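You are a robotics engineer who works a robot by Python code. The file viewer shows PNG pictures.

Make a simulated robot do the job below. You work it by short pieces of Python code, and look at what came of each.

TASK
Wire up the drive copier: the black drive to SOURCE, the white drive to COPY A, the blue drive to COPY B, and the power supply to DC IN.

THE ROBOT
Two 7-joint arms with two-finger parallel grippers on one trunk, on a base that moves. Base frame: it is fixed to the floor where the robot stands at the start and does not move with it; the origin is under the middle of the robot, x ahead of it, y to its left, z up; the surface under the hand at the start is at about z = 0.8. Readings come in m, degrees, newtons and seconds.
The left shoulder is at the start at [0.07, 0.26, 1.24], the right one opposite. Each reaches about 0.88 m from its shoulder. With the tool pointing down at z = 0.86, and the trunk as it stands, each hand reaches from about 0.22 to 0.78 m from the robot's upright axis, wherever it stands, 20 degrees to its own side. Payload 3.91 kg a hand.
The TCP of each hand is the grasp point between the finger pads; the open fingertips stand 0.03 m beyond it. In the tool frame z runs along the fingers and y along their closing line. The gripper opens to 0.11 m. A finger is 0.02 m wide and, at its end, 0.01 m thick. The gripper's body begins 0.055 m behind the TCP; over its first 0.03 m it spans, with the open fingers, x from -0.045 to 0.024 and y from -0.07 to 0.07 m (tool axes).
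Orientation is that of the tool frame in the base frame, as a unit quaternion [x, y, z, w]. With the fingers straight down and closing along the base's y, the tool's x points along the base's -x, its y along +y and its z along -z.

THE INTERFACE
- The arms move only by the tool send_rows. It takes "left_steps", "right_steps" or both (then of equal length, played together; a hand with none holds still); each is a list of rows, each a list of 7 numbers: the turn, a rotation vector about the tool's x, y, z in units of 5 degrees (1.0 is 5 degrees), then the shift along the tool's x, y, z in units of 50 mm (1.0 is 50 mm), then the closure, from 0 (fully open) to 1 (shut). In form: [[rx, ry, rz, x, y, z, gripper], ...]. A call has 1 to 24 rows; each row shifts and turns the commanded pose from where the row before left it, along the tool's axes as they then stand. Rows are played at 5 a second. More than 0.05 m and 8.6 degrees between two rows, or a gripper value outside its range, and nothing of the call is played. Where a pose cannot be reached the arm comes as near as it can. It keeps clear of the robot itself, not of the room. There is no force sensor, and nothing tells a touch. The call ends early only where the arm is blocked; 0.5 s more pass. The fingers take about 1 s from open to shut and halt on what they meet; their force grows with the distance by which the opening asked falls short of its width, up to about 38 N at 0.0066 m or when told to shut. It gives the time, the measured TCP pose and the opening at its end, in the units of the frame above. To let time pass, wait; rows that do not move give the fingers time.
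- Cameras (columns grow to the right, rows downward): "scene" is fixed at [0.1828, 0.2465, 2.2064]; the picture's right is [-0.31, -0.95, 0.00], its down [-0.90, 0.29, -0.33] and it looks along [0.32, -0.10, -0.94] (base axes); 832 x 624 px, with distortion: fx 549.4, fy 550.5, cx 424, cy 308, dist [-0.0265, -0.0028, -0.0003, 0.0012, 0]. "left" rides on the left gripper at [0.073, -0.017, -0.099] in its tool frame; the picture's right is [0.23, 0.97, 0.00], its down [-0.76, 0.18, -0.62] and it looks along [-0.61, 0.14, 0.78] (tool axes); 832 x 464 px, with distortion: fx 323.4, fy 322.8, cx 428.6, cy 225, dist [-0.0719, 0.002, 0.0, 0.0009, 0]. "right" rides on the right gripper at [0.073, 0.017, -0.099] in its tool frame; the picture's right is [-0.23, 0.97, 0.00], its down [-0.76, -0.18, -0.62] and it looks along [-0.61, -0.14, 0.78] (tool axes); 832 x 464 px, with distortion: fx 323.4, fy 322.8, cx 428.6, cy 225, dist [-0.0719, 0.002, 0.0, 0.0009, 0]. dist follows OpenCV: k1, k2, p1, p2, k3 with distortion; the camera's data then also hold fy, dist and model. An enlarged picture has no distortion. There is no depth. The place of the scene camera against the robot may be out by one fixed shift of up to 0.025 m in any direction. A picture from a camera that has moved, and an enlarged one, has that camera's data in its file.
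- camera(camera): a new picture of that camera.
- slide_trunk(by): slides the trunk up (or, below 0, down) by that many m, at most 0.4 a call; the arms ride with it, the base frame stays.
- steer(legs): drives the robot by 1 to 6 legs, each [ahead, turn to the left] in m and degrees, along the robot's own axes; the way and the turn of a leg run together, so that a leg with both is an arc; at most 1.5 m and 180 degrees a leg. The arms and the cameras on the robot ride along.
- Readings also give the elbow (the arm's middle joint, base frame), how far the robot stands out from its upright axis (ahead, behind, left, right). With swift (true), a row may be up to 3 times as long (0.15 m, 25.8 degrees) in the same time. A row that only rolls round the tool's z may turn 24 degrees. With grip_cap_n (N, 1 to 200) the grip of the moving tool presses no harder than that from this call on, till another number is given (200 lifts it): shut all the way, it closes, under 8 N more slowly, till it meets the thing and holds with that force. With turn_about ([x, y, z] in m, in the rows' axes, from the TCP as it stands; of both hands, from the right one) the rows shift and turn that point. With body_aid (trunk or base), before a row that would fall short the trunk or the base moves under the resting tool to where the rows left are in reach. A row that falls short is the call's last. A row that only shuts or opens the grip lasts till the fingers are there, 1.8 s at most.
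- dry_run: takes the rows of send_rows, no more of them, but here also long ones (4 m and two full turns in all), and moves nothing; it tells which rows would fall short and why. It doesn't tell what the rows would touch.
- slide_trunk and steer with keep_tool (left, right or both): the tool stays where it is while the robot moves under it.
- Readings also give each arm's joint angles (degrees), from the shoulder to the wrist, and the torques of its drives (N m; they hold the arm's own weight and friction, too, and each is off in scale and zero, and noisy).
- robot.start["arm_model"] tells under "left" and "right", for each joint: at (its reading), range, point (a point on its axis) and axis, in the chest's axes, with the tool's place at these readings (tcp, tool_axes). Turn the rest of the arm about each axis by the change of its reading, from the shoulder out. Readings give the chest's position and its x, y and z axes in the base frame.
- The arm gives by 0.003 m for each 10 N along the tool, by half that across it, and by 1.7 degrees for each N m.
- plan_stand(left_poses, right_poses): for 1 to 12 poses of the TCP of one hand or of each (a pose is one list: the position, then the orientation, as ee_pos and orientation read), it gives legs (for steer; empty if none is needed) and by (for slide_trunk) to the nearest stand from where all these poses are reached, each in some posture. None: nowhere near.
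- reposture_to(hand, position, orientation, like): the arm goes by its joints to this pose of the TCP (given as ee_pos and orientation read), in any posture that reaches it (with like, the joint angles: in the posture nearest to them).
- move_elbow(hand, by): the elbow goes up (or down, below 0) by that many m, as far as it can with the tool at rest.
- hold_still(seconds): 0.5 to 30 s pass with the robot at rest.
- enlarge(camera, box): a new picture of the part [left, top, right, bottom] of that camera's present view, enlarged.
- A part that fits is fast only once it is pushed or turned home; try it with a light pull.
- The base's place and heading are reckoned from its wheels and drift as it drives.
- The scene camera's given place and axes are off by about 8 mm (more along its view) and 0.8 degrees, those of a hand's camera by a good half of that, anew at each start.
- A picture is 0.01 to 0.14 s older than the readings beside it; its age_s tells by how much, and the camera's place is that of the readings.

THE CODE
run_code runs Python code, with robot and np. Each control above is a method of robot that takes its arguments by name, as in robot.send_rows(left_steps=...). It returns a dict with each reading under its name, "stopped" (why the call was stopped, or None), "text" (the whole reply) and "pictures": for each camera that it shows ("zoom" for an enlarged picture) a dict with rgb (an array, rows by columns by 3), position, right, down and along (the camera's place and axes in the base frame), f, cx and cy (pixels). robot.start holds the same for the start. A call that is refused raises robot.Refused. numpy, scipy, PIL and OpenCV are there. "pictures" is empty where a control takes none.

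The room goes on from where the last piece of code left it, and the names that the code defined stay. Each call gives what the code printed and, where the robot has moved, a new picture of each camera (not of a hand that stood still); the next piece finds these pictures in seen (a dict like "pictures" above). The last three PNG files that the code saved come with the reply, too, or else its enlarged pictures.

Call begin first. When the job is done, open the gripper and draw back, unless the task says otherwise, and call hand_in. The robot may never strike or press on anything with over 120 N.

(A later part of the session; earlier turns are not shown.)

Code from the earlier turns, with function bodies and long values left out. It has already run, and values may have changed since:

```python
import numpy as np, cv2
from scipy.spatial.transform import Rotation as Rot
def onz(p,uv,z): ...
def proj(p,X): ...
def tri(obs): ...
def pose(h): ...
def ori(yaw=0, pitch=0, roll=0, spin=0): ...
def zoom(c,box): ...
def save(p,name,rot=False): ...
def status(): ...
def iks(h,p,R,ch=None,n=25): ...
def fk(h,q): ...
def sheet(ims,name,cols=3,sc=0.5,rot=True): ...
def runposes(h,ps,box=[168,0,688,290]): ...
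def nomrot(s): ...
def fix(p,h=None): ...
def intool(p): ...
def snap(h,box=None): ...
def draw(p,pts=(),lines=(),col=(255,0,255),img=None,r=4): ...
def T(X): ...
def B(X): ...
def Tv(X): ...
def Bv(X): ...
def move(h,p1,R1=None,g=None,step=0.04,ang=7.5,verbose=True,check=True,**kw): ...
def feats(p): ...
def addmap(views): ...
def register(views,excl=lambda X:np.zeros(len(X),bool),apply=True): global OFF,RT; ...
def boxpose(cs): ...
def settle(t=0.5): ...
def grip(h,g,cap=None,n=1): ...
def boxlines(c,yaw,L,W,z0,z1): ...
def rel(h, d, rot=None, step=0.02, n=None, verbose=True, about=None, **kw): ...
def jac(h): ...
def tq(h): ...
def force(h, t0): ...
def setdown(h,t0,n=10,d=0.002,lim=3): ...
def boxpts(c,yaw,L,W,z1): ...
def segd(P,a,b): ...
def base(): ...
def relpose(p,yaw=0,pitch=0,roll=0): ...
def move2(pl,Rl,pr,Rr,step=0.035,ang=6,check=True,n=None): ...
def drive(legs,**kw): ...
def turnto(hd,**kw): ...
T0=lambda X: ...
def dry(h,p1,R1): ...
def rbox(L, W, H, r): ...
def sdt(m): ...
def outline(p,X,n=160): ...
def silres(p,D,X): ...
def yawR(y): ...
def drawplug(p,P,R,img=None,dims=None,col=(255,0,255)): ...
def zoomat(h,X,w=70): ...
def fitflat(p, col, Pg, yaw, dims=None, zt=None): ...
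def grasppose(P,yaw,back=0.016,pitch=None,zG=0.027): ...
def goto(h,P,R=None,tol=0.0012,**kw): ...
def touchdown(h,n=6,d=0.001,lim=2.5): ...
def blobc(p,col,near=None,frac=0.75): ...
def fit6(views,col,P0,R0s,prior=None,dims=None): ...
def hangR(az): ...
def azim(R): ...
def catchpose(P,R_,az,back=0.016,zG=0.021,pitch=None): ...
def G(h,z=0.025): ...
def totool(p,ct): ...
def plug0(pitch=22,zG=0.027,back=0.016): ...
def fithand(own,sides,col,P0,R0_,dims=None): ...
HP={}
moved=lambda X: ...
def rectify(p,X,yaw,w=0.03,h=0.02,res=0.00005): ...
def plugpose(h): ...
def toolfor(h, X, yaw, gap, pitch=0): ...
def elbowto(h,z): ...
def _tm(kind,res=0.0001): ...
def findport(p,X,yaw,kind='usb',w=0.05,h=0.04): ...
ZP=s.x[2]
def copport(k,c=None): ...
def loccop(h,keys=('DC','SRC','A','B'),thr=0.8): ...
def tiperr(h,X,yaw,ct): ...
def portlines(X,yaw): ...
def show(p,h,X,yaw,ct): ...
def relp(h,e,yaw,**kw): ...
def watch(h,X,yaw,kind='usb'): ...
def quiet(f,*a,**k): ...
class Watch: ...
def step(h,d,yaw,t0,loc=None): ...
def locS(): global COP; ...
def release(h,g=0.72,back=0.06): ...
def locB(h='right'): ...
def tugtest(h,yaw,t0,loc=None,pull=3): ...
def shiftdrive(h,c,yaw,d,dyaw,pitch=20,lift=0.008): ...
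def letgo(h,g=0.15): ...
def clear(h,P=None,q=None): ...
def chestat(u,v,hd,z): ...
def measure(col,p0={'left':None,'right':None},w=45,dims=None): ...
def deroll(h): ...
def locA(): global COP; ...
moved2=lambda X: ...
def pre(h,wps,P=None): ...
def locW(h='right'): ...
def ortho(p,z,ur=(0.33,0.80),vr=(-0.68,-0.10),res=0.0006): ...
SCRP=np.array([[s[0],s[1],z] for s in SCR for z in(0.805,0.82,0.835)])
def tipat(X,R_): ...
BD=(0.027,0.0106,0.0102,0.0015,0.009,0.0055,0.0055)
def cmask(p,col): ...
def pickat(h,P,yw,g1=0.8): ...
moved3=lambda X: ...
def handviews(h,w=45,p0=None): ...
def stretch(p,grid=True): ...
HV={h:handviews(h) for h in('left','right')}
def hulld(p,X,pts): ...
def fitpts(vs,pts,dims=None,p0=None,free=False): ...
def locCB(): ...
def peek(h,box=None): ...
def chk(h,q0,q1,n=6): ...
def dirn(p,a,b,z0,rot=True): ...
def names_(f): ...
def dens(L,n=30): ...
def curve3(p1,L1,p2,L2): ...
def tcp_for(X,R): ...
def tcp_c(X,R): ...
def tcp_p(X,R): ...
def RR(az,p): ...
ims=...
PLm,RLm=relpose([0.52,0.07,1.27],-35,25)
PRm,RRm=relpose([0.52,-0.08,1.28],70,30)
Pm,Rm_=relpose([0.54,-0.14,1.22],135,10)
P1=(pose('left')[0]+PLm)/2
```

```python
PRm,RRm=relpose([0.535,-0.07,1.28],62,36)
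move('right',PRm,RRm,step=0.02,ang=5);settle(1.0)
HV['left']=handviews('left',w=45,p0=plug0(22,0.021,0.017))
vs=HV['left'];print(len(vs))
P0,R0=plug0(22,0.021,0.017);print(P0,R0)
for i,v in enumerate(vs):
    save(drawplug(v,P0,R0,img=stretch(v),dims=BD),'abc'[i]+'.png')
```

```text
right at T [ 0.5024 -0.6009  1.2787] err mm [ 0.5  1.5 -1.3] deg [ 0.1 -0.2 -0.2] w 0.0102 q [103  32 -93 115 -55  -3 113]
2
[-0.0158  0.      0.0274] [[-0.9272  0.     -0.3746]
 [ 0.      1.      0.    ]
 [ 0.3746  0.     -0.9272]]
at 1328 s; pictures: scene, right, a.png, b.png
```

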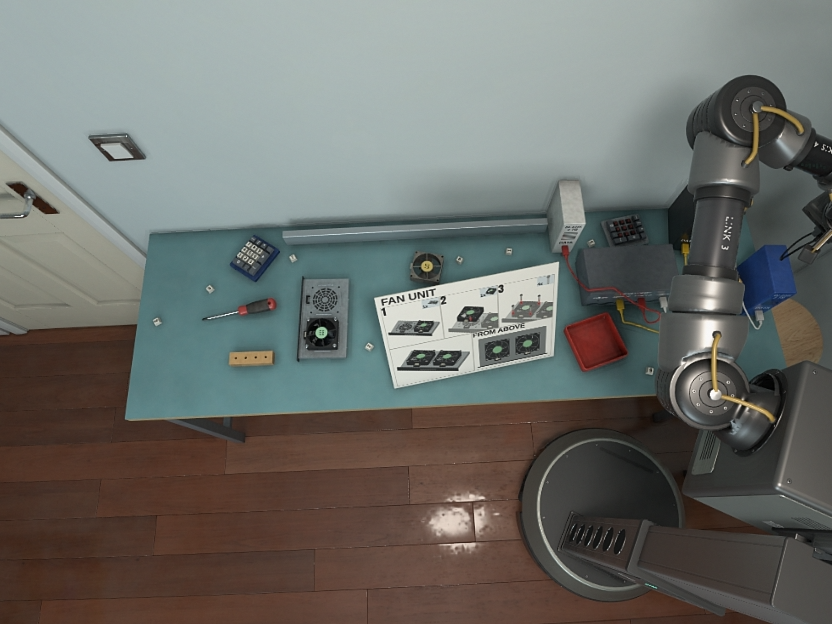

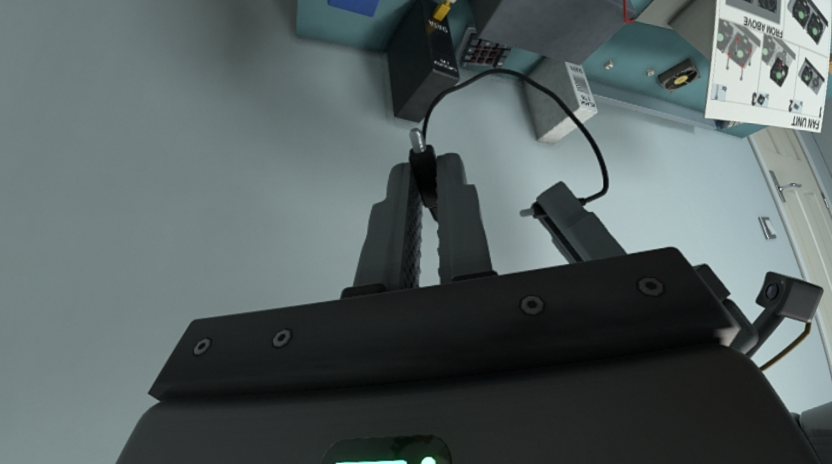

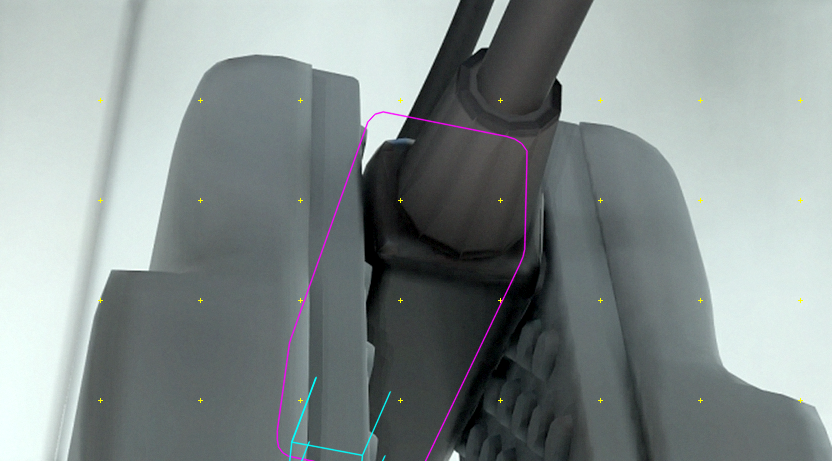

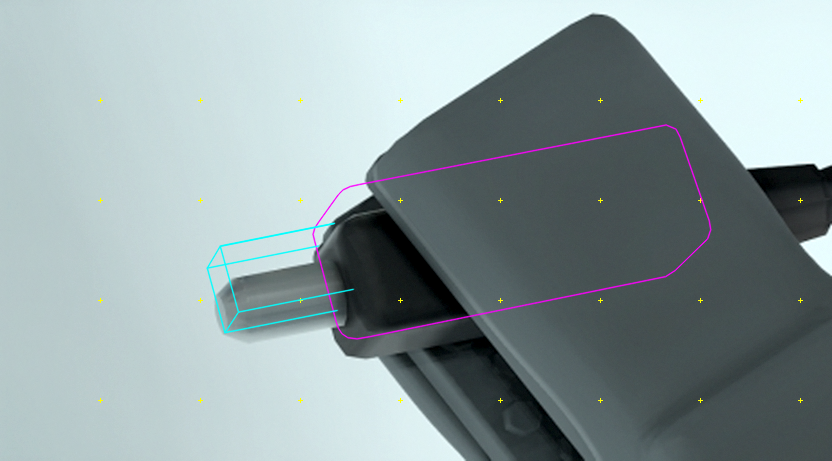

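```python
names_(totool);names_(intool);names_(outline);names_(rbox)
own=snap('left',[375,140,530,226]);print(own.keys())
vo=own['ctool'] if 'ctool' in own else None
print(type(vo), vs[0].keys(), vs[0]['position'], vs[1]['position'])
save(stretch(own),'a.png')
```

```text
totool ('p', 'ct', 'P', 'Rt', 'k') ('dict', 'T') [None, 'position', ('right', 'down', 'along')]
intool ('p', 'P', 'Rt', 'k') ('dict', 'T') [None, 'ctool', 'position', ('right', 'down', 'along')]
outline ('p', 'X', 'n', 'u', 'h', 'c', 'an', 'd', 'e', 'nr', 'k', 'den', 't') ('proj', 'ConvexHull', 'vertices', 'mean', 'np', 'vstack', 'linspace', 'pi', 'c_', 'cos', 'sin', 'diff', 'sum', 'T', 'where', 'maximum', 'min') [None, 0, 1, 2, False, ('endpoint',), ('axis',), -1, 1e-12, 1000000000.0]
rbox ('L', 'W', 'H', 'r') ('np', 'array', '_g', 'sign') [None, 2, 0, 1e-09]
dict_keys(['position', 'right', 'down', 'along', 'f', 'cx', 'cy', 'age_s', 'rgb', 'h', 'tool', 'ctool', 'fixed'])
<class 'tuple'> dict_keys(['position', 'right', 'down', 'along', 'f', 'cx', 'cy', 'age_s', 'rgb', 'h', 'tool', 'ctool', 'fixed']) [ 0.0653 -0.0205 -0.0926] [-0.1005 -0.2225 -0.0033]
at 1328 s; pictures: a.png
```

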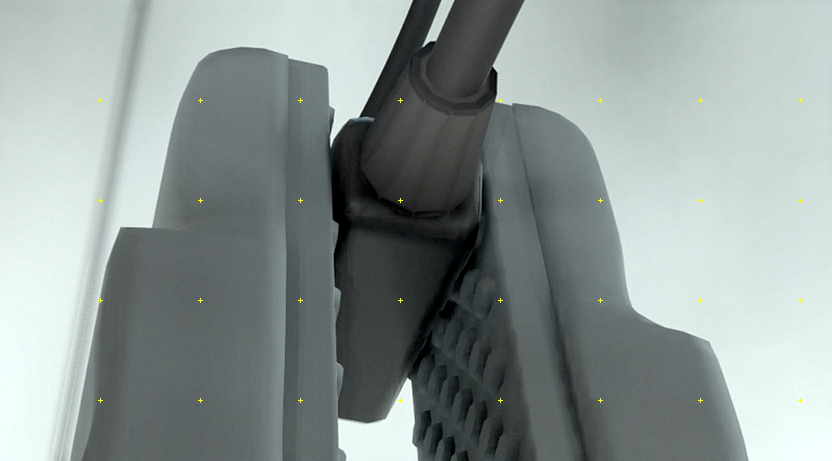

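```python
from scipy.optimize import least_squares
from scipy.spatial import ConvexHull
RB=rbox(*BD[:4])
def hulld(p,X,pts):
    u=proj(p,X);h=ConvexHull(u);E=h.equations
    return np.array([np.max(E[:,:2]@np.array(q,float)+E[:,2]) for q in pts])
def fitbar(views,obs,p0,sig=0.001,freeyaw=0.01,show_=True):
    # obs per view: dict(out=[..],ax=[(s,(u,v)),..]); view 0 fixed, the others may shift
    P0,R0=p0
    def unpack(x):
        R=R0@Rot.from_rotvec(x[3:6]).as_matrix();return P0+x[:3],R
    def sh(v,i,x):
        if i==0: return v
        w=dict(v);w['position']=v['position']+x[6+2*(i-1)]*v['right']+x[7+2*(i-1)]*v['down'];return w
    def f(x):
        P,R=unpack(x);r=[]
        for i,(v,o) in enumerate(zip(views,obs)):
            w=sh(v,i,x)
            if o.get('out'): r+=list(hulld(w,P+RB@R.T,o['out'])/2)
            for s,uv in o.get('ax',[]): r+=list((proj(w,P+R[:,0]*s).ravel()-uv)/2.5)
        r+=list(x[6:]/sig)+[x[3]/0.03,x[5]/freeyaw]
        return np.array(r)
    s=least_squares(f,np.zeros(6+2*(len(views)-1)),x_scale=0.001,loss='soft_l1')
    P,R=unpack(s.x)
    print('front',(P*1000).round(2),'axis',R[:,0].round(4),'rot',np.degrees(s.x[3:6]).round(2),'offs',(s.x[6:]*1000).round(2),'res',np.abs(s.fun).mean().round(2))
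    for i,v in enumerate(views[:3]):
        w=sh(v,i,s.x);im=drawplug(w,P,R,img=stretch(v),dims=BD)
        save(draw(w,[P+R[:,0]*0.009,P-R[:,0]*0.04],img=im,col=(255,255,0)),'abc'[i]+'.png')
    return P,R
vo=intool(own)
obs=[dict(out=[(335,145),(348,121),(372,118),(483,200),(480,228),(462,268),(430,330),(405,385),(386,418),(365,422),(340,418)],ax=[(-0.04,(454,76))]),
     dict(out=[(316,250),(335,222),(378,196),(333,335),(346,355),(360,357),(420,346),(470,336)],ax=[(0.009,(224,307)),(-0.04,(823,198))])]
HP['left']=fitbar([vo,vs[1]],obs,(P0,R0))
```

```text
front [-16.07   0.75  25.18] axis [-0.9181  0.0016  0.3962] rot [-0.05  1.34  0.09] offs [0.87 0.67] res 1.49
at 1328 s; pictures: a.png, b.png
```

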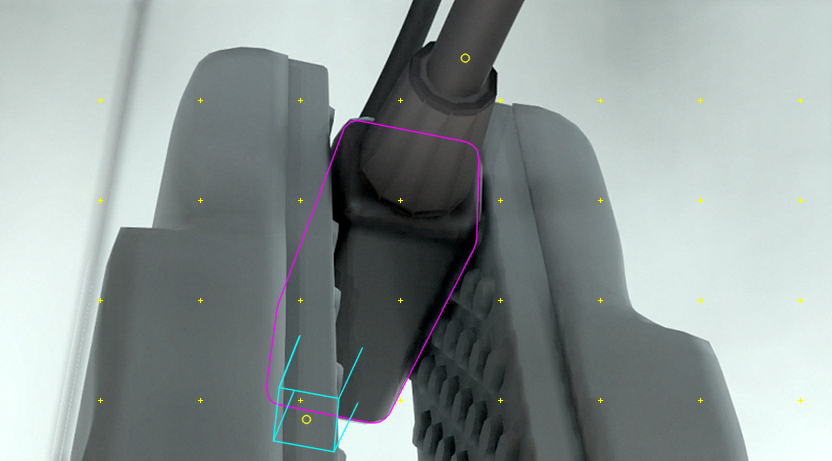

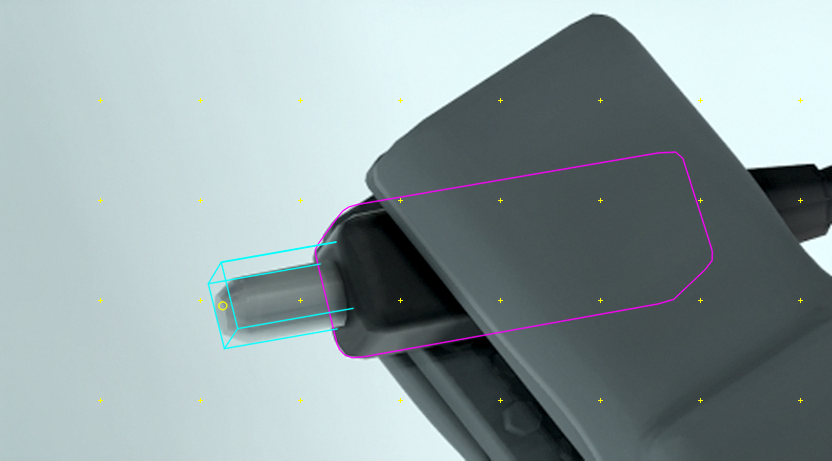

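```python
obs[0]['ax']=[(-0.0385,(454,76))];obs[1]['ax']=[(0.009,(224,307)),(-0.0385,(823,198))]
HP['left']=fitbar([vo,vs[1]],obs,(P0,R0))
XD=B([0.5942,-0.1686,ZP])
G_,R_=toolfor('left',XD,0.5,0.0)
print(T(G_),Tv(R_[:,2]))
r=iks('left',G_,R_)
for s in r[:10] if r is not None else []:
    q=s[0] if isinstance(s,tuple) else s
    print(np.round(q).astype(int),T(fk('left',q)[2][3]).round(2),clear('left',q=q))
ownR=snap('right',[370,118,500,190]);save(stretch(ownR),'c.png')
```

```text
front [-16.11   0.77  25.2 ] axis [-0.9207  0.0004  0.3903] rot [0.1  0.97 0.02] offs [0.81 0.66] res 0.86
[ 0.5605 -0.1696  0.8623] [ 0.3903  0.0017 -0.9207]
[ -8  33 -23 108 -21 -73  83] [0.33 0.09 1.1 ] {'upper': 184, 'fore': 98, 'wrist': 98, 'body': 68, 'cam': 147, 'fing': 123}
at 1328 s; pictures: a.png, b.png, c.png
```

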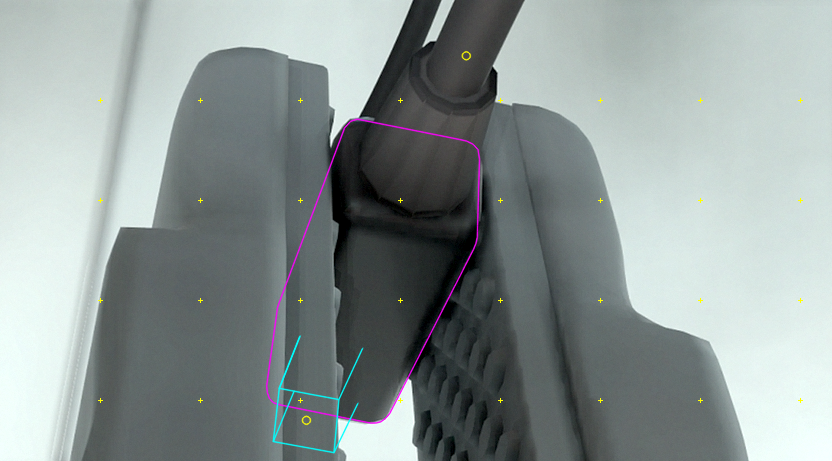

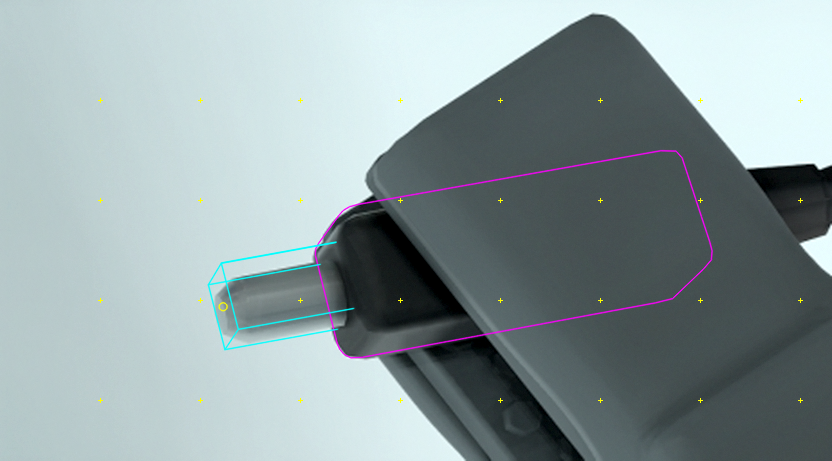

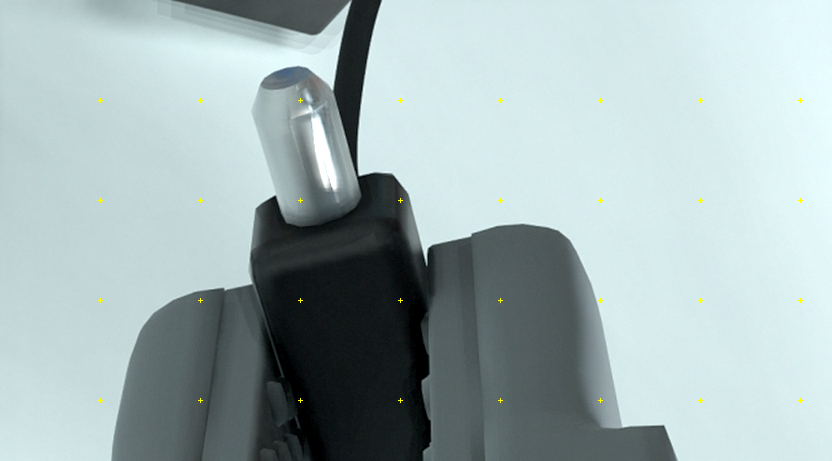

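```python
def scan(h,G,R,q0,j,vals,P=None):
    rg=np.array(robot.start['arm_model'][h]['range']);q=np.array(q0,float)
    for v in vals:
        def f(x):
            P_,R_,_=fk(h,x);return np.r_[(P_-G)*1000,Rot.from_matrix(R.T@R_).as_rotvec(degrees=True)*3,(x[j]-v)*1.0]
        s=least_squares(f,np.clip(q,rg[:,0]+.01,rg[:,1]-.01),bounds=(rg[:,0],rg[:,1]));q=s.x
        print(np.round(q).astype(int),'err',np.abs(s.fun[:6]).max().round(1),'margin',int(min((q-rg[:,0]).min(),(rg[:,1]-q).min())),T(fk(h,q)[2][3]).round(2),clear(h,P,q))
scan('left',G_,R_,[-8,33,-23,108,-21,-73,83],2,[0,-20,-40,-55,-70,-85,-100,-115,-130])
print()
G2,R2=toolfor('left',XD+[0,0,0.12],0.5,0.04)
scan('left',G2,R2,[-8,33,-23,108,-21,-73,83],2,[0,-20,-40,-55,-70,-85,-100,-115,-130])
```

```text
[-13  -1   0 107  36 -70  -8] err 0.0 margin 22 [ 0.2  -0.07  1.05] {'upper': 287, 'fore': 181, 'wrist': 112, 'body': 68, 'cam': 147, 'fing': 123}
[-10  30 -20 108 -16 -74  75] err 0.0 margin 35 [0.31 0.08 1.09] {'upper': 195, 'fore': 104, 'wrist': 104, 'body': 68, 'cam': 147, 'fing': 123}
[  4  43 -40 107 -37 -70 114] err 0.0 margin 36 [0.41 0.1  1.13] {'upper': 136, 'fore': 85, 'wrist': 88, 'body': 68, 'cam': 147, 'fing': 123}
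[ 14  47 -55 107 -41 -68 128] err 0.0 margin 36 [0.45 0.1  1.16] {'upper': 111, 'fore': 81, 'wrist': 91, 'body': 68, 'cam': 147, 'fing': 123}
[ 25  49 -70 107 -42 -65 139] err 0.0 margin 32 [0.49 0.09 1.18] {'upper': 100, 'fore': 78, 'wrist': 97, 'body': 68, 'cam': 147, 'fing': 123}
[ 35  50 -85 107 -42 -63 149] err 0.0 margin 23 [0.52 0.07 1.2 ] {'upper': 101, 'fore': 77, 'wrist': 104, 'body': 68, 'cam': 147, 'fing': 123}
[  46   49 -100  107  -41  -61  157] err 0.0 margin 14 [0.55 0.05 1.23] {'upper': 110, 'fore': 80, 'wrist': 112, 'body': 68, 'cam': 147, 'fing': 123}
[  55   46 -115  107  -38  -59  166] err 0.0 margin 6 [0.57 0.02 1.25] {'upper': 126, 'fore': 90, 'wrist': 112, 'body': 68, 'cam': 147, 'fing': 123}
[  63   41 -129  108  -33  -57  172] err 1.6 margin 0 [ 0.59 -0.01  1.27] {'upper': 145, 'fore': 102, 'wrist': 110, 'body': 67, 'cam': 146, 'fing': 122}

[-17  12   0 133 -13 -96  47] err 0.0 margin 10 [0.22 0.02 1.06] {'upper': 270, 'fore': 192, 'wrist': 168, 'body': 96, 'cam': 210, 'fing': 127}
[-14  29 -20 133  11 -96  48] err 0.0 margin 10 [0.29 0.09 1.09] {'upper': 216, 'fore': 191, 'wrist': 168, 'body': 96, 'cam': 210, 'fing': 127}
[ -6  41 -40 133  31 -96  49] err 0.0 margin 10 [0.36 0.12 1.12] {'upper': 169, 'fore': 182, 'wrist': 168, 'body': 96, 'cam': 210, 'fing': 127}
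[  3  47 -55 133  43 -96  49] err 0.0 margin 10 [0.4  0.12 1.14] {'upper': 142, 'fore': 157, 'wrist': 168, 'body': 96, 'cam': 210, 'fing': 127}
[ 12  50 -70 133  54 -96  50] err 0.0 margin 10 [0.44 0.12 1.16] {'upper': 121, 'fore': 136, 'wrist': 168, 'body': 96, 'cam': 210, 'fing': 127}
[ 22  52 -85 133  63 -96  50] err 0.0 margin 10 [0.48 0.1  1.18] {'upper': 108, 'fore': 123, 'wrist': 168, 'body': 96, 'cam': 210, 'fing': 127}
[  33   51 -100  133   72  -96   50] err 0.0 margin 10 [0.51 0.09 1.2 ] {'upper': 103, 'fore': 118, 'wrist': 168, 'body': 96, 'cam': 210, 'fing': 127}
[  43   49 -115  133   82  -96   50] err 0.0 margin 2 [0.53 0.06 1.22] {'upper': 105, 'fore': 120, 'wrist': 168, 'body': 96, 'cam': 210, 'fing': 127}
[  51   47 -129  134   84  -95   57] err 3.1 margin 0 [0.56 0.04 1.23] {'upper': 115, 'fore': 125, 'wrist': 171, 'body': 98, 'cam': 212, 'fing': 127}
at 1328 s; pictures: none, as the robot has not moved
```

```python
WLs=[(B([0.54,-0.27,1.12]),ori(-50,20)),(B([0.53,-0.20,0.97]),ori(-35,20)),(B([0.525,-0.18,0.92]),ori(-15,21)),(B([0.525,-0.17,0.90]),ori(0.5,23))]
WRs=[(B([0.47,-0.57,1.21]),ori(50,33)),(B([0.45,-0.51,1.11]),ori(62,33)),(B([0.45,-0.50,1.07]),ori(66,33)),(B([0.45,-0.49,1.05]),ori(66,33))]
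pre('left',WLs);pre('right',WRs,SCRP)
```

```text
[ 0.54 -0.27  1.12] [ 102   40 -122  141  -60  -32  162] 0.0 3 [ 0.63 -0.04  1.47] {'upper': 340, 'fore': 330, 'wrist': 260, 'body': 205, 'cam': 242, 'fing': 251}
[ 0.53 -0.2   0.97] [ 55  55 -96 128 -58 -54 141] 0.0 16 [0.57 0.07 1.28] {'upper': 157, 'fore': 147, 'wrist': 154, 'body': 103, 'cam': 166, 'fing': 156}
[ 0.525 -0.18   0.92 ] [ 34  52 -77 121 -62 -64 151] 0.0 21 [0.52 0.08 1.21] {'upper': 108, 'fore': 108, 'wrist': 138, 'body': 85, 'cam': 168, 'fing': 132}
[ 0.525 -0.17   0.9  ] [-15  29 -26 119  20 -81  45] 0.0 25 [0.28 0.09 1.09] {'upper': 221, 'fore': 167, 'wrist': 136, 'body': 74, 'cam': 176, 'fing': 121}
[ 0.47 -0.57  1.21] [ 96  31 -96 116 -52  -1  97] 0.0 28 [ 0.22 -0.86  1.45] {'upper': 640, 'fore': 586, 'wrist': 463, 'body': 413, 'cam': 425, 'fing': 350}
[ 0.45 -0.51  1.11] [ 81  25 -95 113 -51  -9  82] 0.0 31 [ 0.25 -0.83  1.36] {'upper': 583, 'fore': 477, 'wrist': 353, 'body': 309, 'cam': 317, 'fing': 244}
[ 0.45 -0.5   1.07] [ 75  23 -95 108 -51  -9  73] 0.0 33 [ 0.25 -0.82  1.32] {'upper': 552, 'fore': 437, 'wrist': 312, 'body': 269, 'cam': 278, 'fing': 204}
[ 0.45 -0.49  1.05] [ 72  22 -95 106 -51 -11  71] 0.0 33 [ 0.26 -0.81  1.3 ] {'upper': 531, 'fore': 414, 'wrist': 291, 'body': 248, 'cam': 255, 'fing': 184}
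at 1328 s; pictures: none, as the robot has not moved
```

```python
drive([[-0.06,0]]);settle()
pre('left',WLs+[toolfor('left',XD,0.5,0.0)]);pre('right',WRs,SCRP)
G_,R_=toolfor('left',XD,0.5,0.0)
scan('left',G_,R_,[-8,33,-23,108,-21,-73,83],2,[-20,-40,-55,-70,-85,-100,-115,-130])
```

```text
base [  0.018  -0.262 -28.274] None
[ 0.54 -0.27  1.12] [  97   43 -113  128  -62  -24  149] 0.0 16 [0.57 0.   1.45] {'upper': 322, 'fore': 318, 'wrist': 260, 'body': 205, 'cam': 243, 'fing': 251}
[ 0.53 -0.2   0.97] [ 57  52 -91 119 -58 -46 136] 0.0 25 [0.52 0.08 1.28] {'upper': 170, 'fore': 158, 'wrist': 154, 'body': 103, 'cam': 166, 'fing': 156}
[ 0.525 -0.18   0.92 ] [ 38  49 -74 112 -62 -57 146] 0.0 22 [0.48 0.09 1.22] {'upper': 131, 'fore': 124, 'wrist': 138, 'body': 85, 'cam': 168, 'fing': 132}
[ 0.525 -0.17   0.9  ] [ -7  21 -11 111 -24 -82  70] 0.0 33 [0.25 0.06 1.07] {'upper': 241, 'fore': 144, 'wrist': 136, 'body': 74, 'cam': 176, 'fing': 122}
[ 0.561 -0.17   0.862] [  0  28 -19  99 -28 -73  81] 0.0 42 [0.3  0.07 1.08] {'upper': 201, 'fore': 100, 'wrist': 100, 'body': 68, 'cam': 147, 'fing': 123}
[ 0.47 -0.57  1.21] [ 95  28 -96 102 -52   6  88] 0.0 32 [ 0.19 -0.82  1.45] {'upper': 654, 'fore': 585, 'wrist': 463, 'body': 413, 'cam': 425, 'fing': 350}
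[ 0.45 -0.51  1.11] [ 82  23 -95 100 -51   0  74] 0.0 33 [ 0.21 -0.79  1.37] {'upper': 586, 'fore': 478, 'wrist': 353, 'body': 309, 'cam': 317, 'fing': 244}
[ 0.45 -0.5   1.07] [ 76  21 -95  95 -51   0  66] 0.0 33 [ 0.21 -0.78  1.34] {'upper': 552, 'fore': 437, 'wrist': 312, 'body': 269, 'cam': 278, 'fing': 204}
[ 0.45 -0.49  1.05] [ 74  19 -94  93 -51  -2  64] 0.0 33 [ 0.22 -0.77  1.32] {'upper': 532, 'fore': 415, 'wrist': 291, 'body': 248, 'cam': 255, 'fing': 184}
[  1  29 -20  99 -30 -73  84] err 0.0 margin 42 [0.31 0.07 1.09] {'upper': 197, 'fore': 98, 'wrist': 98, 'body': 68, 'cam': 147, 'fing': 123}
[ 13  39 -40  98 -45 -67 116] err 0.0 margin 39 [0.39 0.09 1.13] {'upper': 153, 'fore': 89, 'wrist': 91, 'body': 68, 'cam': 147, 'fing': 123}
[ 22  43 -55  98 -47 -63 130] err 0.0 margin 36 [0.43 0.09 1.16] {'upper': 134, 'fore': 90, 'wrist': 96, 'body': 68, 'cam': 147, 'fing': 123}
[ 32  45 -70  98 -47 -60 140] err 0.0 margin 32 [0.46 0.08 1.18] {'upper': 124, 'fore': 91, 'wrist': 103, 'body': 68, 'cam': 147, 'fing': 123}
[ 41  46 -85  98 -46 -56 149] err 0.0 margin 23 [0.49 0.07 1.21] {'upper': 124, 'fore': 93, 'wrist': 111, 'body': 68, 'cam': 147, 'fing': 123}
[  51   45 -100   98  -43  -53  157] err 0.0 margin 14 [0.51 0.05 1.24] {'upper': 133, 'fore': 98, 'wrist': 112, 'body': 68, 'cam': 147, 'fing': 123}
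[  60   42 -115   98  -40  -50  165] err 0.0 margin 6 [0.53 0.02 1.26] {'upper': 149, 'fore': 108, 'wrist': 112, 'body': 68, 'cam': 147, 'fing': 123}
[  67   38 -129   99  -35  -47  172] err 1.3 margin 0 [ 0.55 -0.01  1.28] {'upper': 167, 'fore': 119, 'wrist': 110, 'body': 67, 'cam': 146, 'fing': 122}
at 1330 s; pictures: scene, right, left
```

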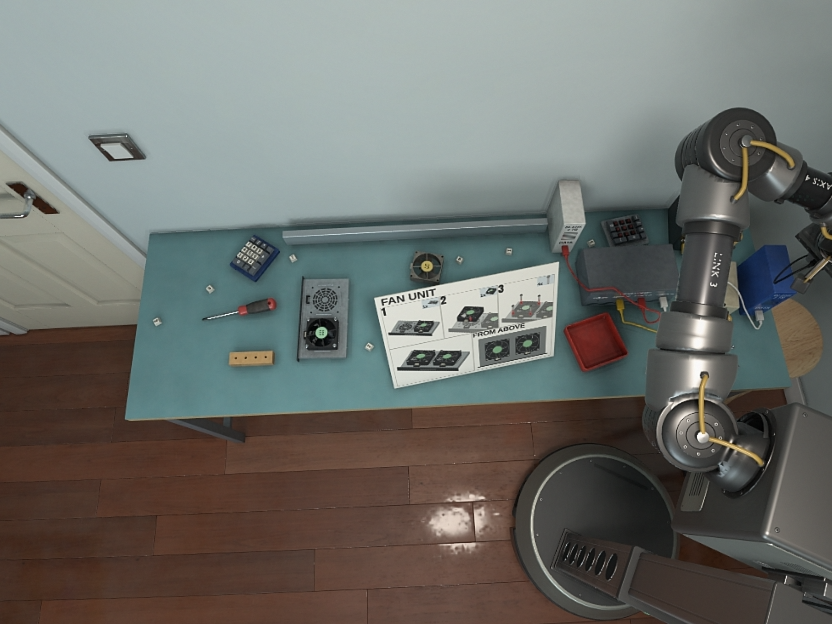

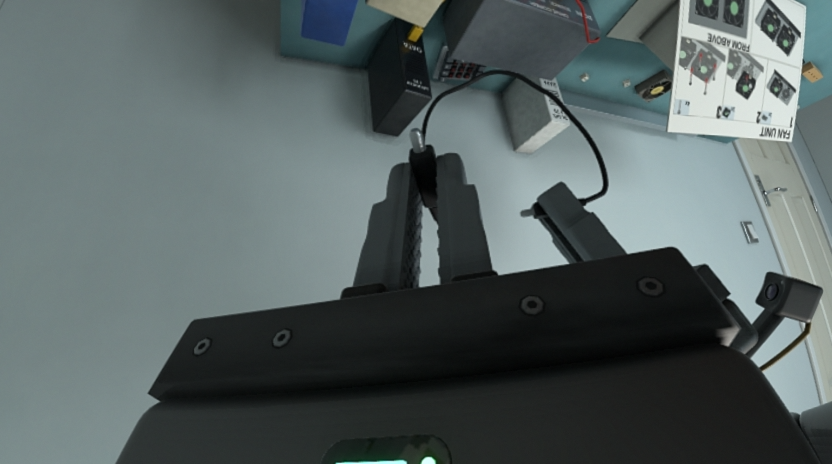

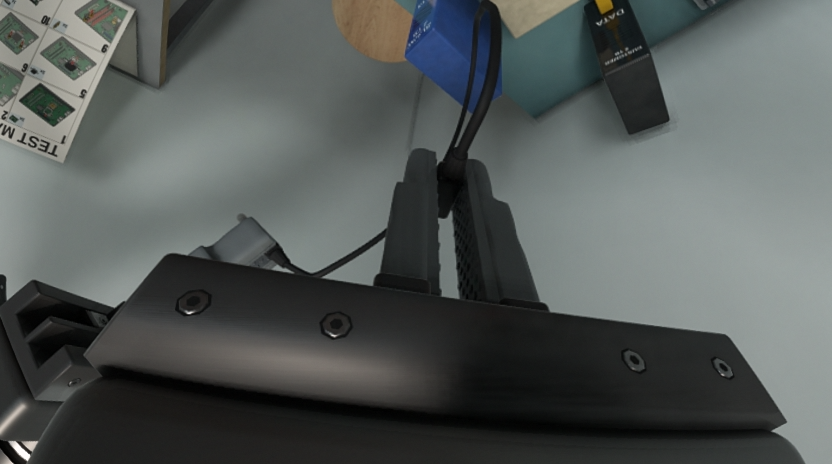

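```python
move2(*WLs[0],*WRs[0],step=0.025,ang=5);print(clear('left'))
move2(*WLs[1],*WRs[1],step=0.02,ang=4);settle();print(clear('left'))
z=zoom('scene',[540,200,800,400]);save(z,'a.png')
```

```text
left at T [ 0.5416 -0.2694  1.1174] err [ 1.6  0.6 -2.6] w 0.0096 q [  95   43 -110  128  -64  -25  149] elb [0.58 0.01 1.44]
right at T [ 0.4702 -0.5715  1.2097] err [ 0.2 -1.5 -0.3] w 0.0102 q [ 96  28 -97 102 -51   6  88] elb [ 0.18 -0.82  1.45]
{'upper': 314, 'fore': 313, 'wrist': 259, 'body': 205, 'cam': 241, 'fing': 250}
left at T [ 0.5315 -0.1984  0.9725] err [1.5 1.6 2.5] w 0.0096 q [  73   49 -116  119  -46  -44  140] elb [0.55 0.05 1.34]
right at T [ 0.4505 -0.5119  1.1109] err [ 0.5 -1.9  0.9] w 0.0102 q [  85   22 -102  100  -46    1   76] elb [ 0.21 -0.79  1.39]
{'upper': 213, 'fore': 174, 'wrist': 155, 'body': 103, 'cam': 167, 'fing': 157}
at 1336 s; pictures: scene, right, left, a.png
```

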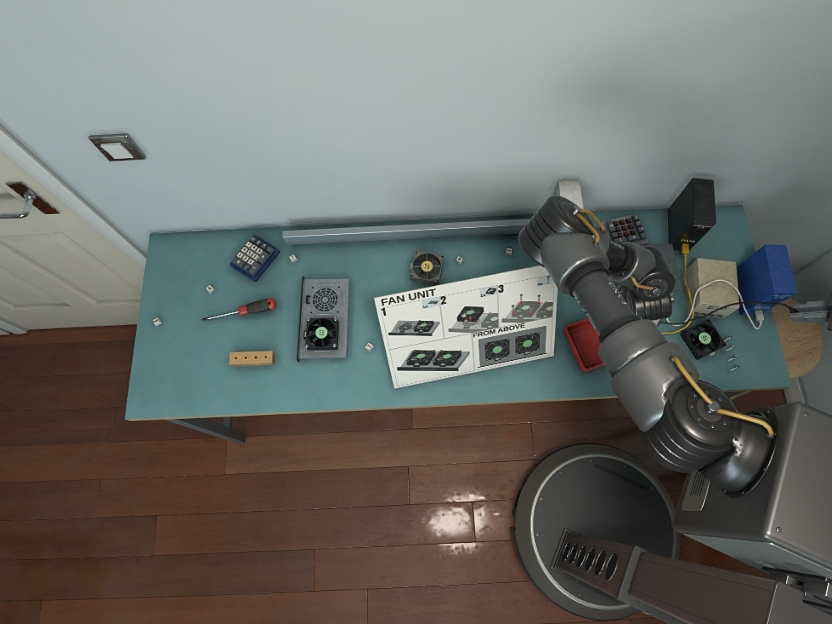

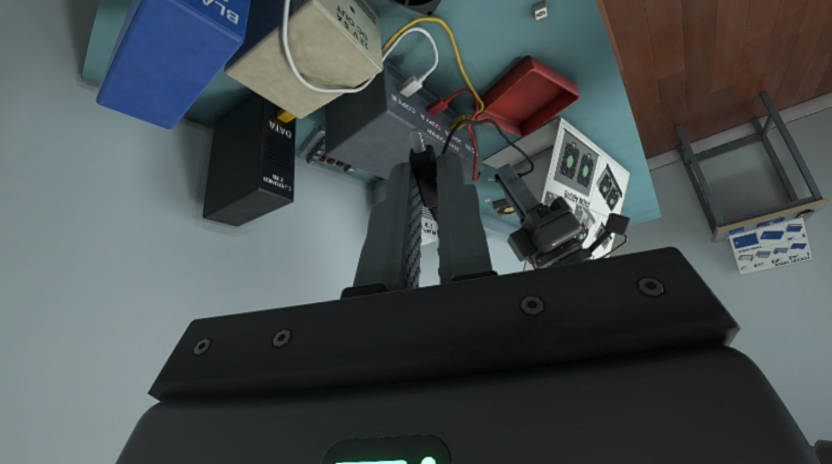

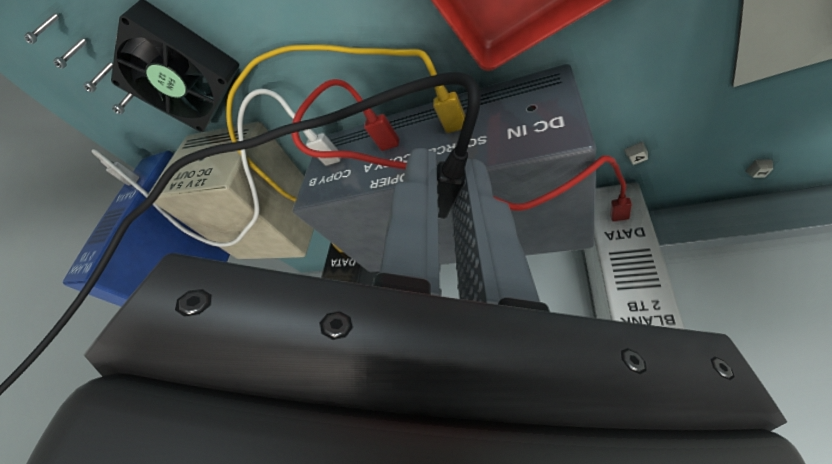

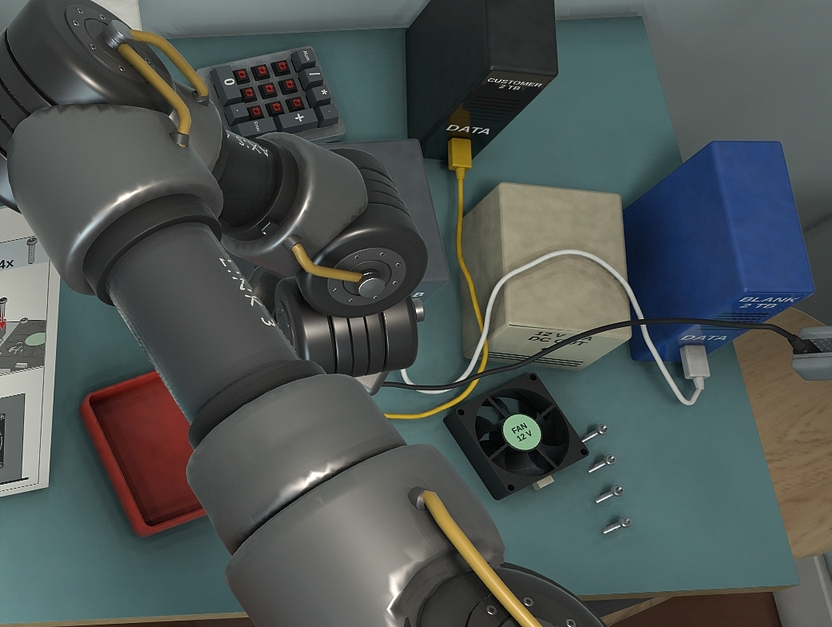

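```python
OBS=[]
def seeport(h,X,yaw,w=60,name=None):
    z=zoomat(h,X,w=w);r=findport(z,X,yaw,'dc',0.03,0.024);return z,r
z,r=seeport('left',XD,0.5);print(r);OBS.append((z,r));save(draw(z,[XD]),'a.png',rot=True)
elbowto('left',1.25);print(clear('left'))
WRs[2]=(B([0.45,-0.50,1.07]),ori(50,30))
move2(*WLs[2],*WRs[2],step=0.015,ang=4);settle();print(clear('left'))
z,r=seeport('left',XD,0.5);print(r);OBS.append((z,r));save(draw(z,[XD]),'b.png',rot=True)
```

```text
(array([437.9596, 273.1397]), 0.8353044986724854)
left elbow [0.5019 0.0909 1.2491] [ 46  52 -74 118 -68 -48 134] None
{'upper': 147, 'fore': 150, 'wrist': 154, 'body': 102, 'cam': 167, 'fing': 155}
left at T [ 0.5234 -0.1806  0.9193] err [-1.6 -0.6 -0.7] w 0.0096 q [ 38  49 -75 112 -62 -58 146] elb [0.48 0.09 1.22]
right at T [ 0.4502 -0.4999  1.0694] err [ 0.2  0.1 -0.6] w 0.0102 q [  82   20 -104  102  -45  -11   87] elb [ 0.22 -0.78  1.36]
{'upper': 129, 'fore': 123, 'wrist': 139, 'body': 86, 'cam': 169, 'fing': 132}
(array([356.3128, 285.1222]), 0.4958350956439972)
at 1340 s; pictures: scene, right, left, a.png, b.png
```

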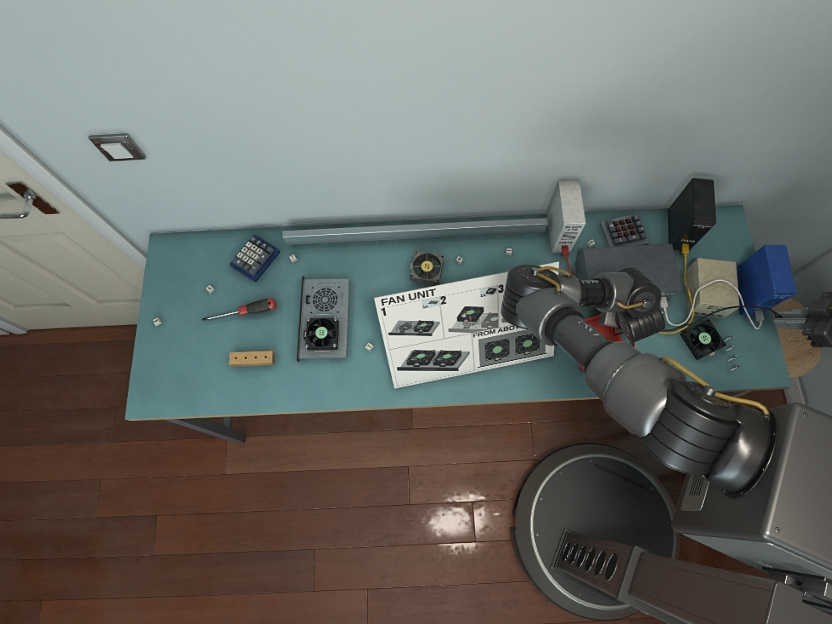

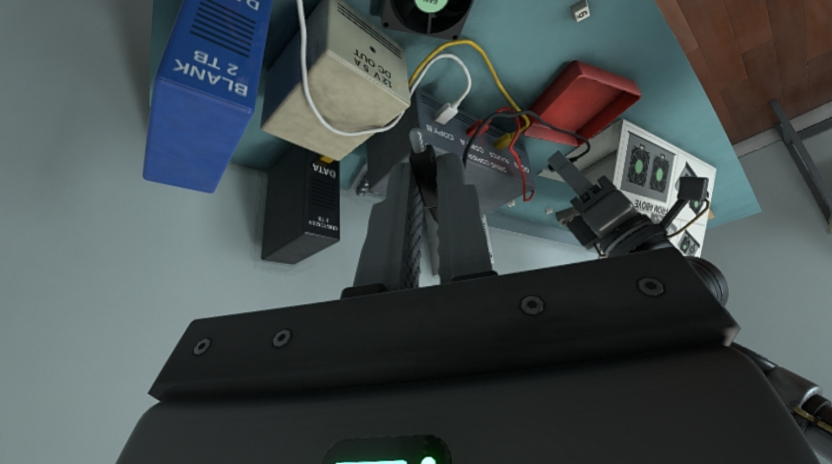

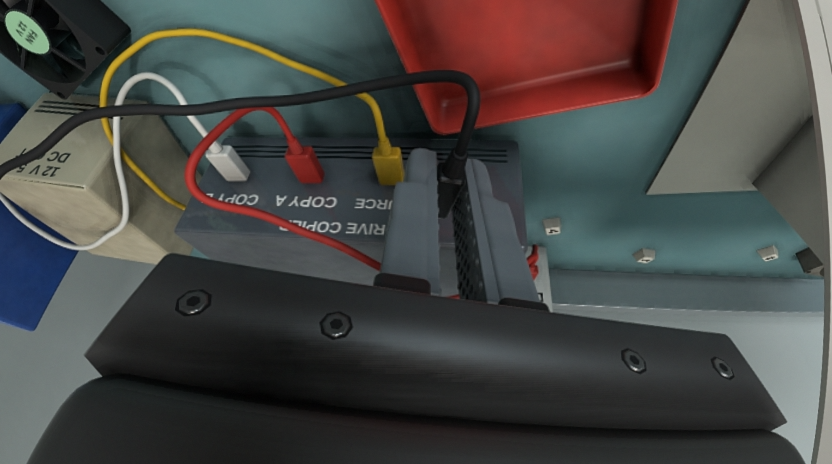

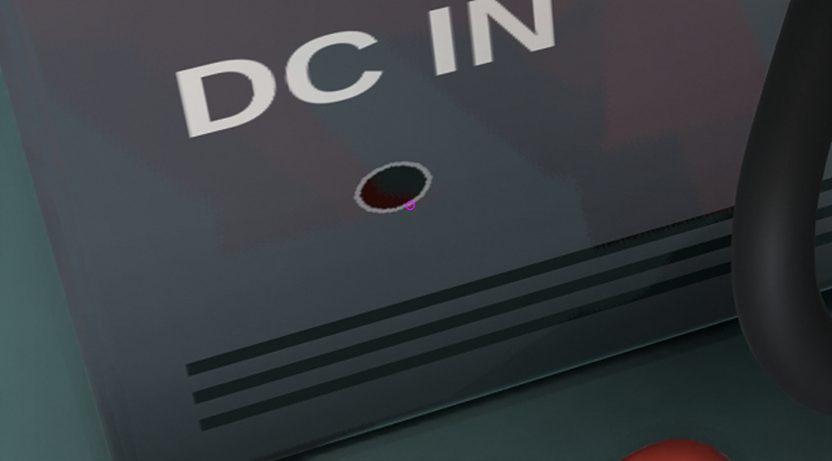

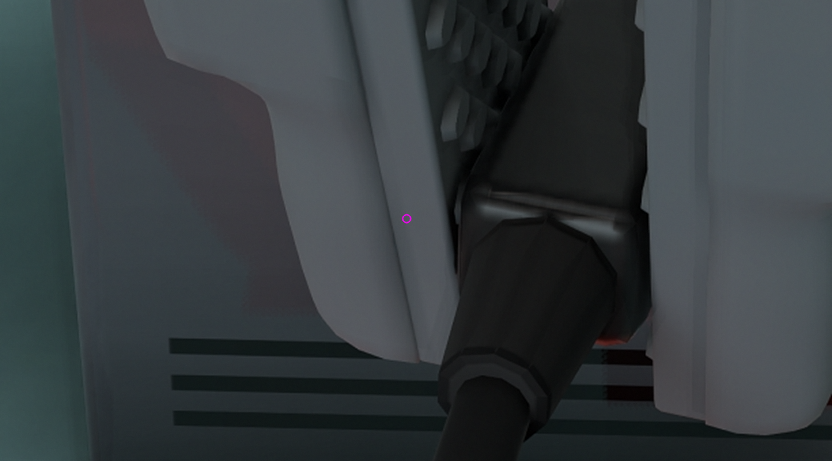

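```python
OBS=OBS[:1]
G1,R1=toolfor('left',XD+Bv([0,-0.017,0.025]),0.5,0.028)
move2(G1,R1,B([0.45,-0.49,1.05]),ori(50,30),step=0.012,ang=3);settle();print(clear('left'))
z,r=seeport('left',XD,0.5);print(r);OBS.append((z,r));save(draw(z,[XD]),'a.png',rot=True)
G1,R1=toolfor('left',XD+Bv([0,0.024,0.015]),0.5,0.026)
goto('left',G1,R1,step=0.012);print(clear('left'))
z,r=seeport('left',XD,0.5);print(r);OBS.append((z,r));save(draw(z,[XD]),'b.png',rot=True)
z=zoomat('right',XD+Bv([-0.015,0,0]),w=45);save(draw(z,[XD]),'c.png',rot=True)
```

```text
left at T [ 0.5313 -0.1871  0.8873] err [-1.3 -0.2  0. ] w 0.0096 q [ 35  43 -72 104 -63 -63 158] elb [0.47 0.06 1.19]
right at T [ 0.45   -0.4885  1.0512] err [0.  1.5 1.2] w 0.0102 q [  79   18 -104  100  -44  -13   86] elb [ 0.23 -0.77  1.35]
{'upper': 117, 'fore': 112, 'wrist': 143, 'body': 89, 'cam': 181, 'fing': 139}
(array([338.8549, 250.7241]), 0.5121703743934631)
left at T [ 0.5338 -0.1469  0.8755] err mm [-0.7 -1.  -1.8] w 0.0096 q [ 34  50 -76 105 -49 -61 148]
{'upper': 130, 'fore': 101, 'wrist': 103, 'body': 46, 'cam': 142, 'fing': 97}
(array([321.0553, 223.5449]), 0.5641320943832397)
at 1348 s; pictures: scene, right, left, a.png, b.png, c.png
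```

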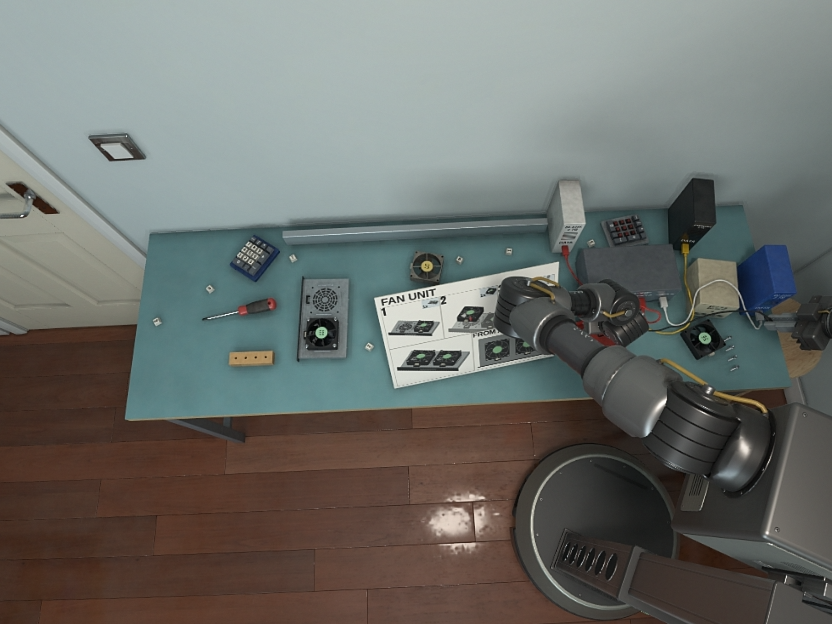

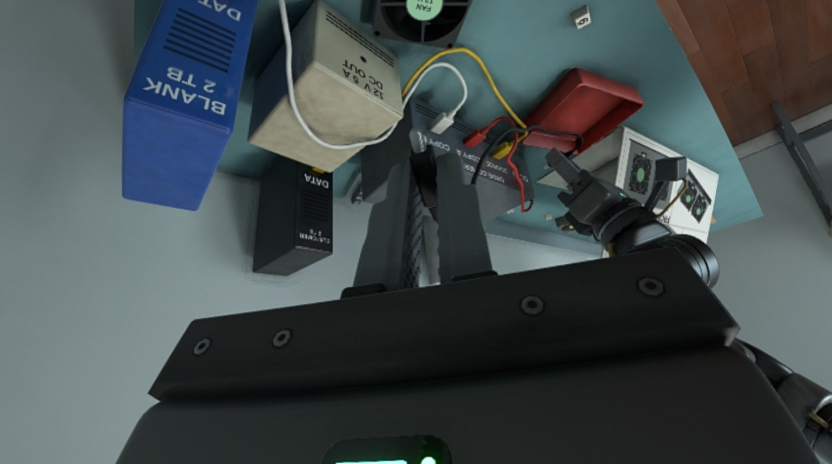

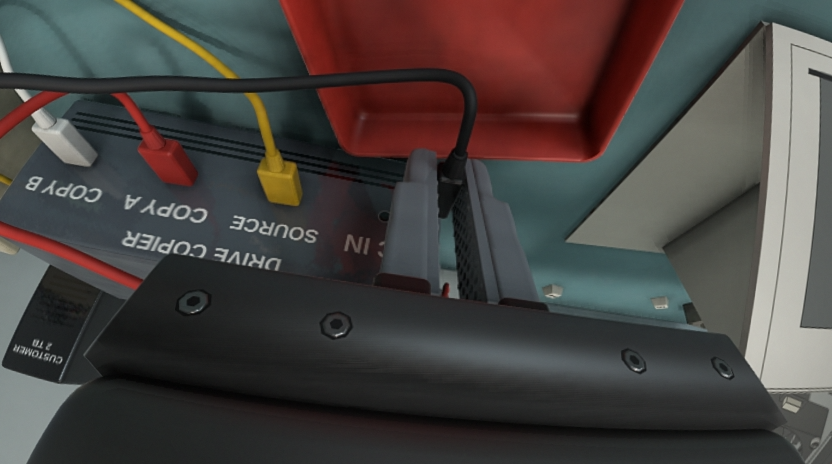

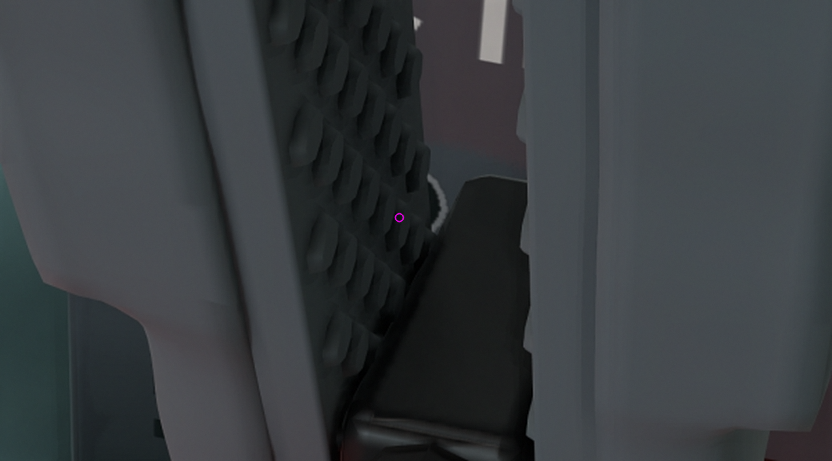

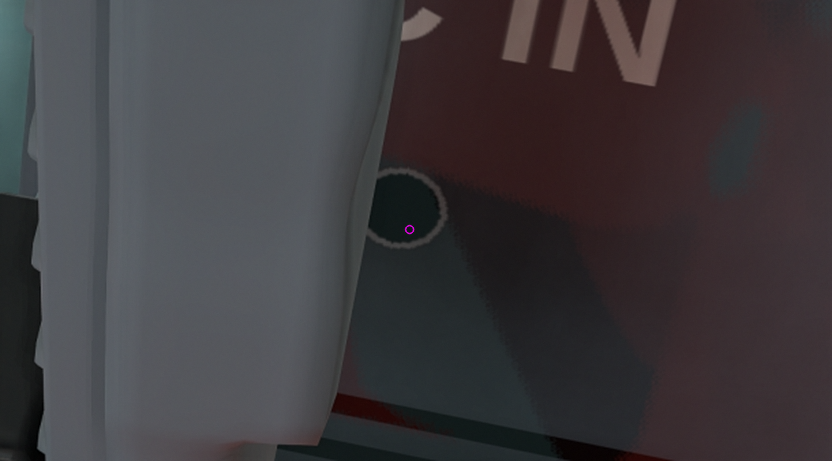

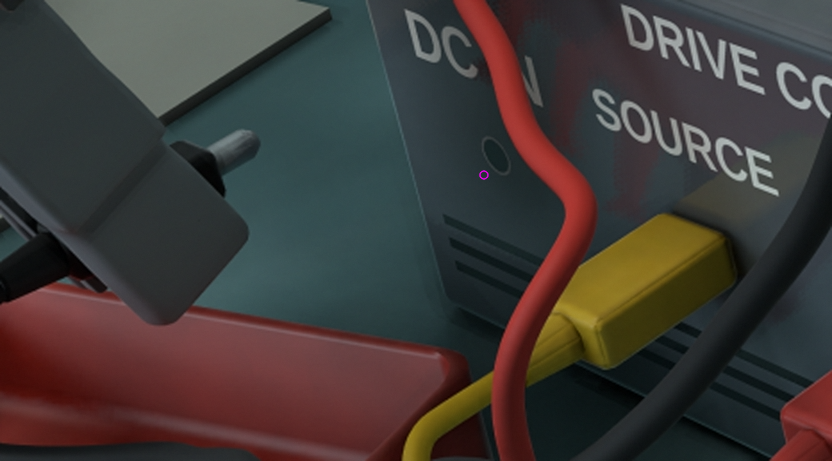

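```python
def rr(x,y): return (831-x,460-y)
ZR=z;Z1=OBS[0][0];Z3=OBS[2][0];print(Z3['rgb'].shape)
for p,uv in [(Z1,(438,273)),(Z3,rr(402,208)),(ZR,rr(496,156))]: print(T(onz(p,uv,ZP)))
X,e=tri([(Z1,(438,273)),(Z3,rr(402,208))]);print(T(X),e)
X,e=tri([(Z1,(438,273)),(Z3,rr(402,208)),(ZR,rr(496,156))]);print(T(X),e)
X,e=tri([(Z3,rr(402,208)),(ZR,rr(496,156))]);print(T(X),e)
# face direction from the top vent stripe
print(dirn(Z1,(188,370),(730,212),0.822))
p=snap('left');save(stretch(p),'a.png');PL=p
Pp,Rp_=HP['left'];ct=p['ctool'];tipB=ct[0]+ct[1]@(Pp+Rp_[:,0]*0.009);print(T(tipB))
save(draw(ZR,[tipB]),'b.png',rot=True)
```

```text
(461, 832, 3)
[ 0.5971 -0.1673  0.8454]
[ 0.5974 -0.1677  0.8454]
[ 0.5992 -0.1656  0.8454]
[ 0.5968 -0.1675  0.8457] [0.00022142161076502056, 0.00022142161076492338]
[ 0.5975 -0.1675  0.8458] [0.0006106153969972078, 0.0004680155331016036, 0.0009623375174610046]
[ 0.5978 -0.1675  0.8459] [0.0006842486782291172, 0.0006842486782290011]
-0.022248242034208943
[ 0.5669 -0.1458  0.8588]
at 1351 s; pictures: a.png, b.png
```

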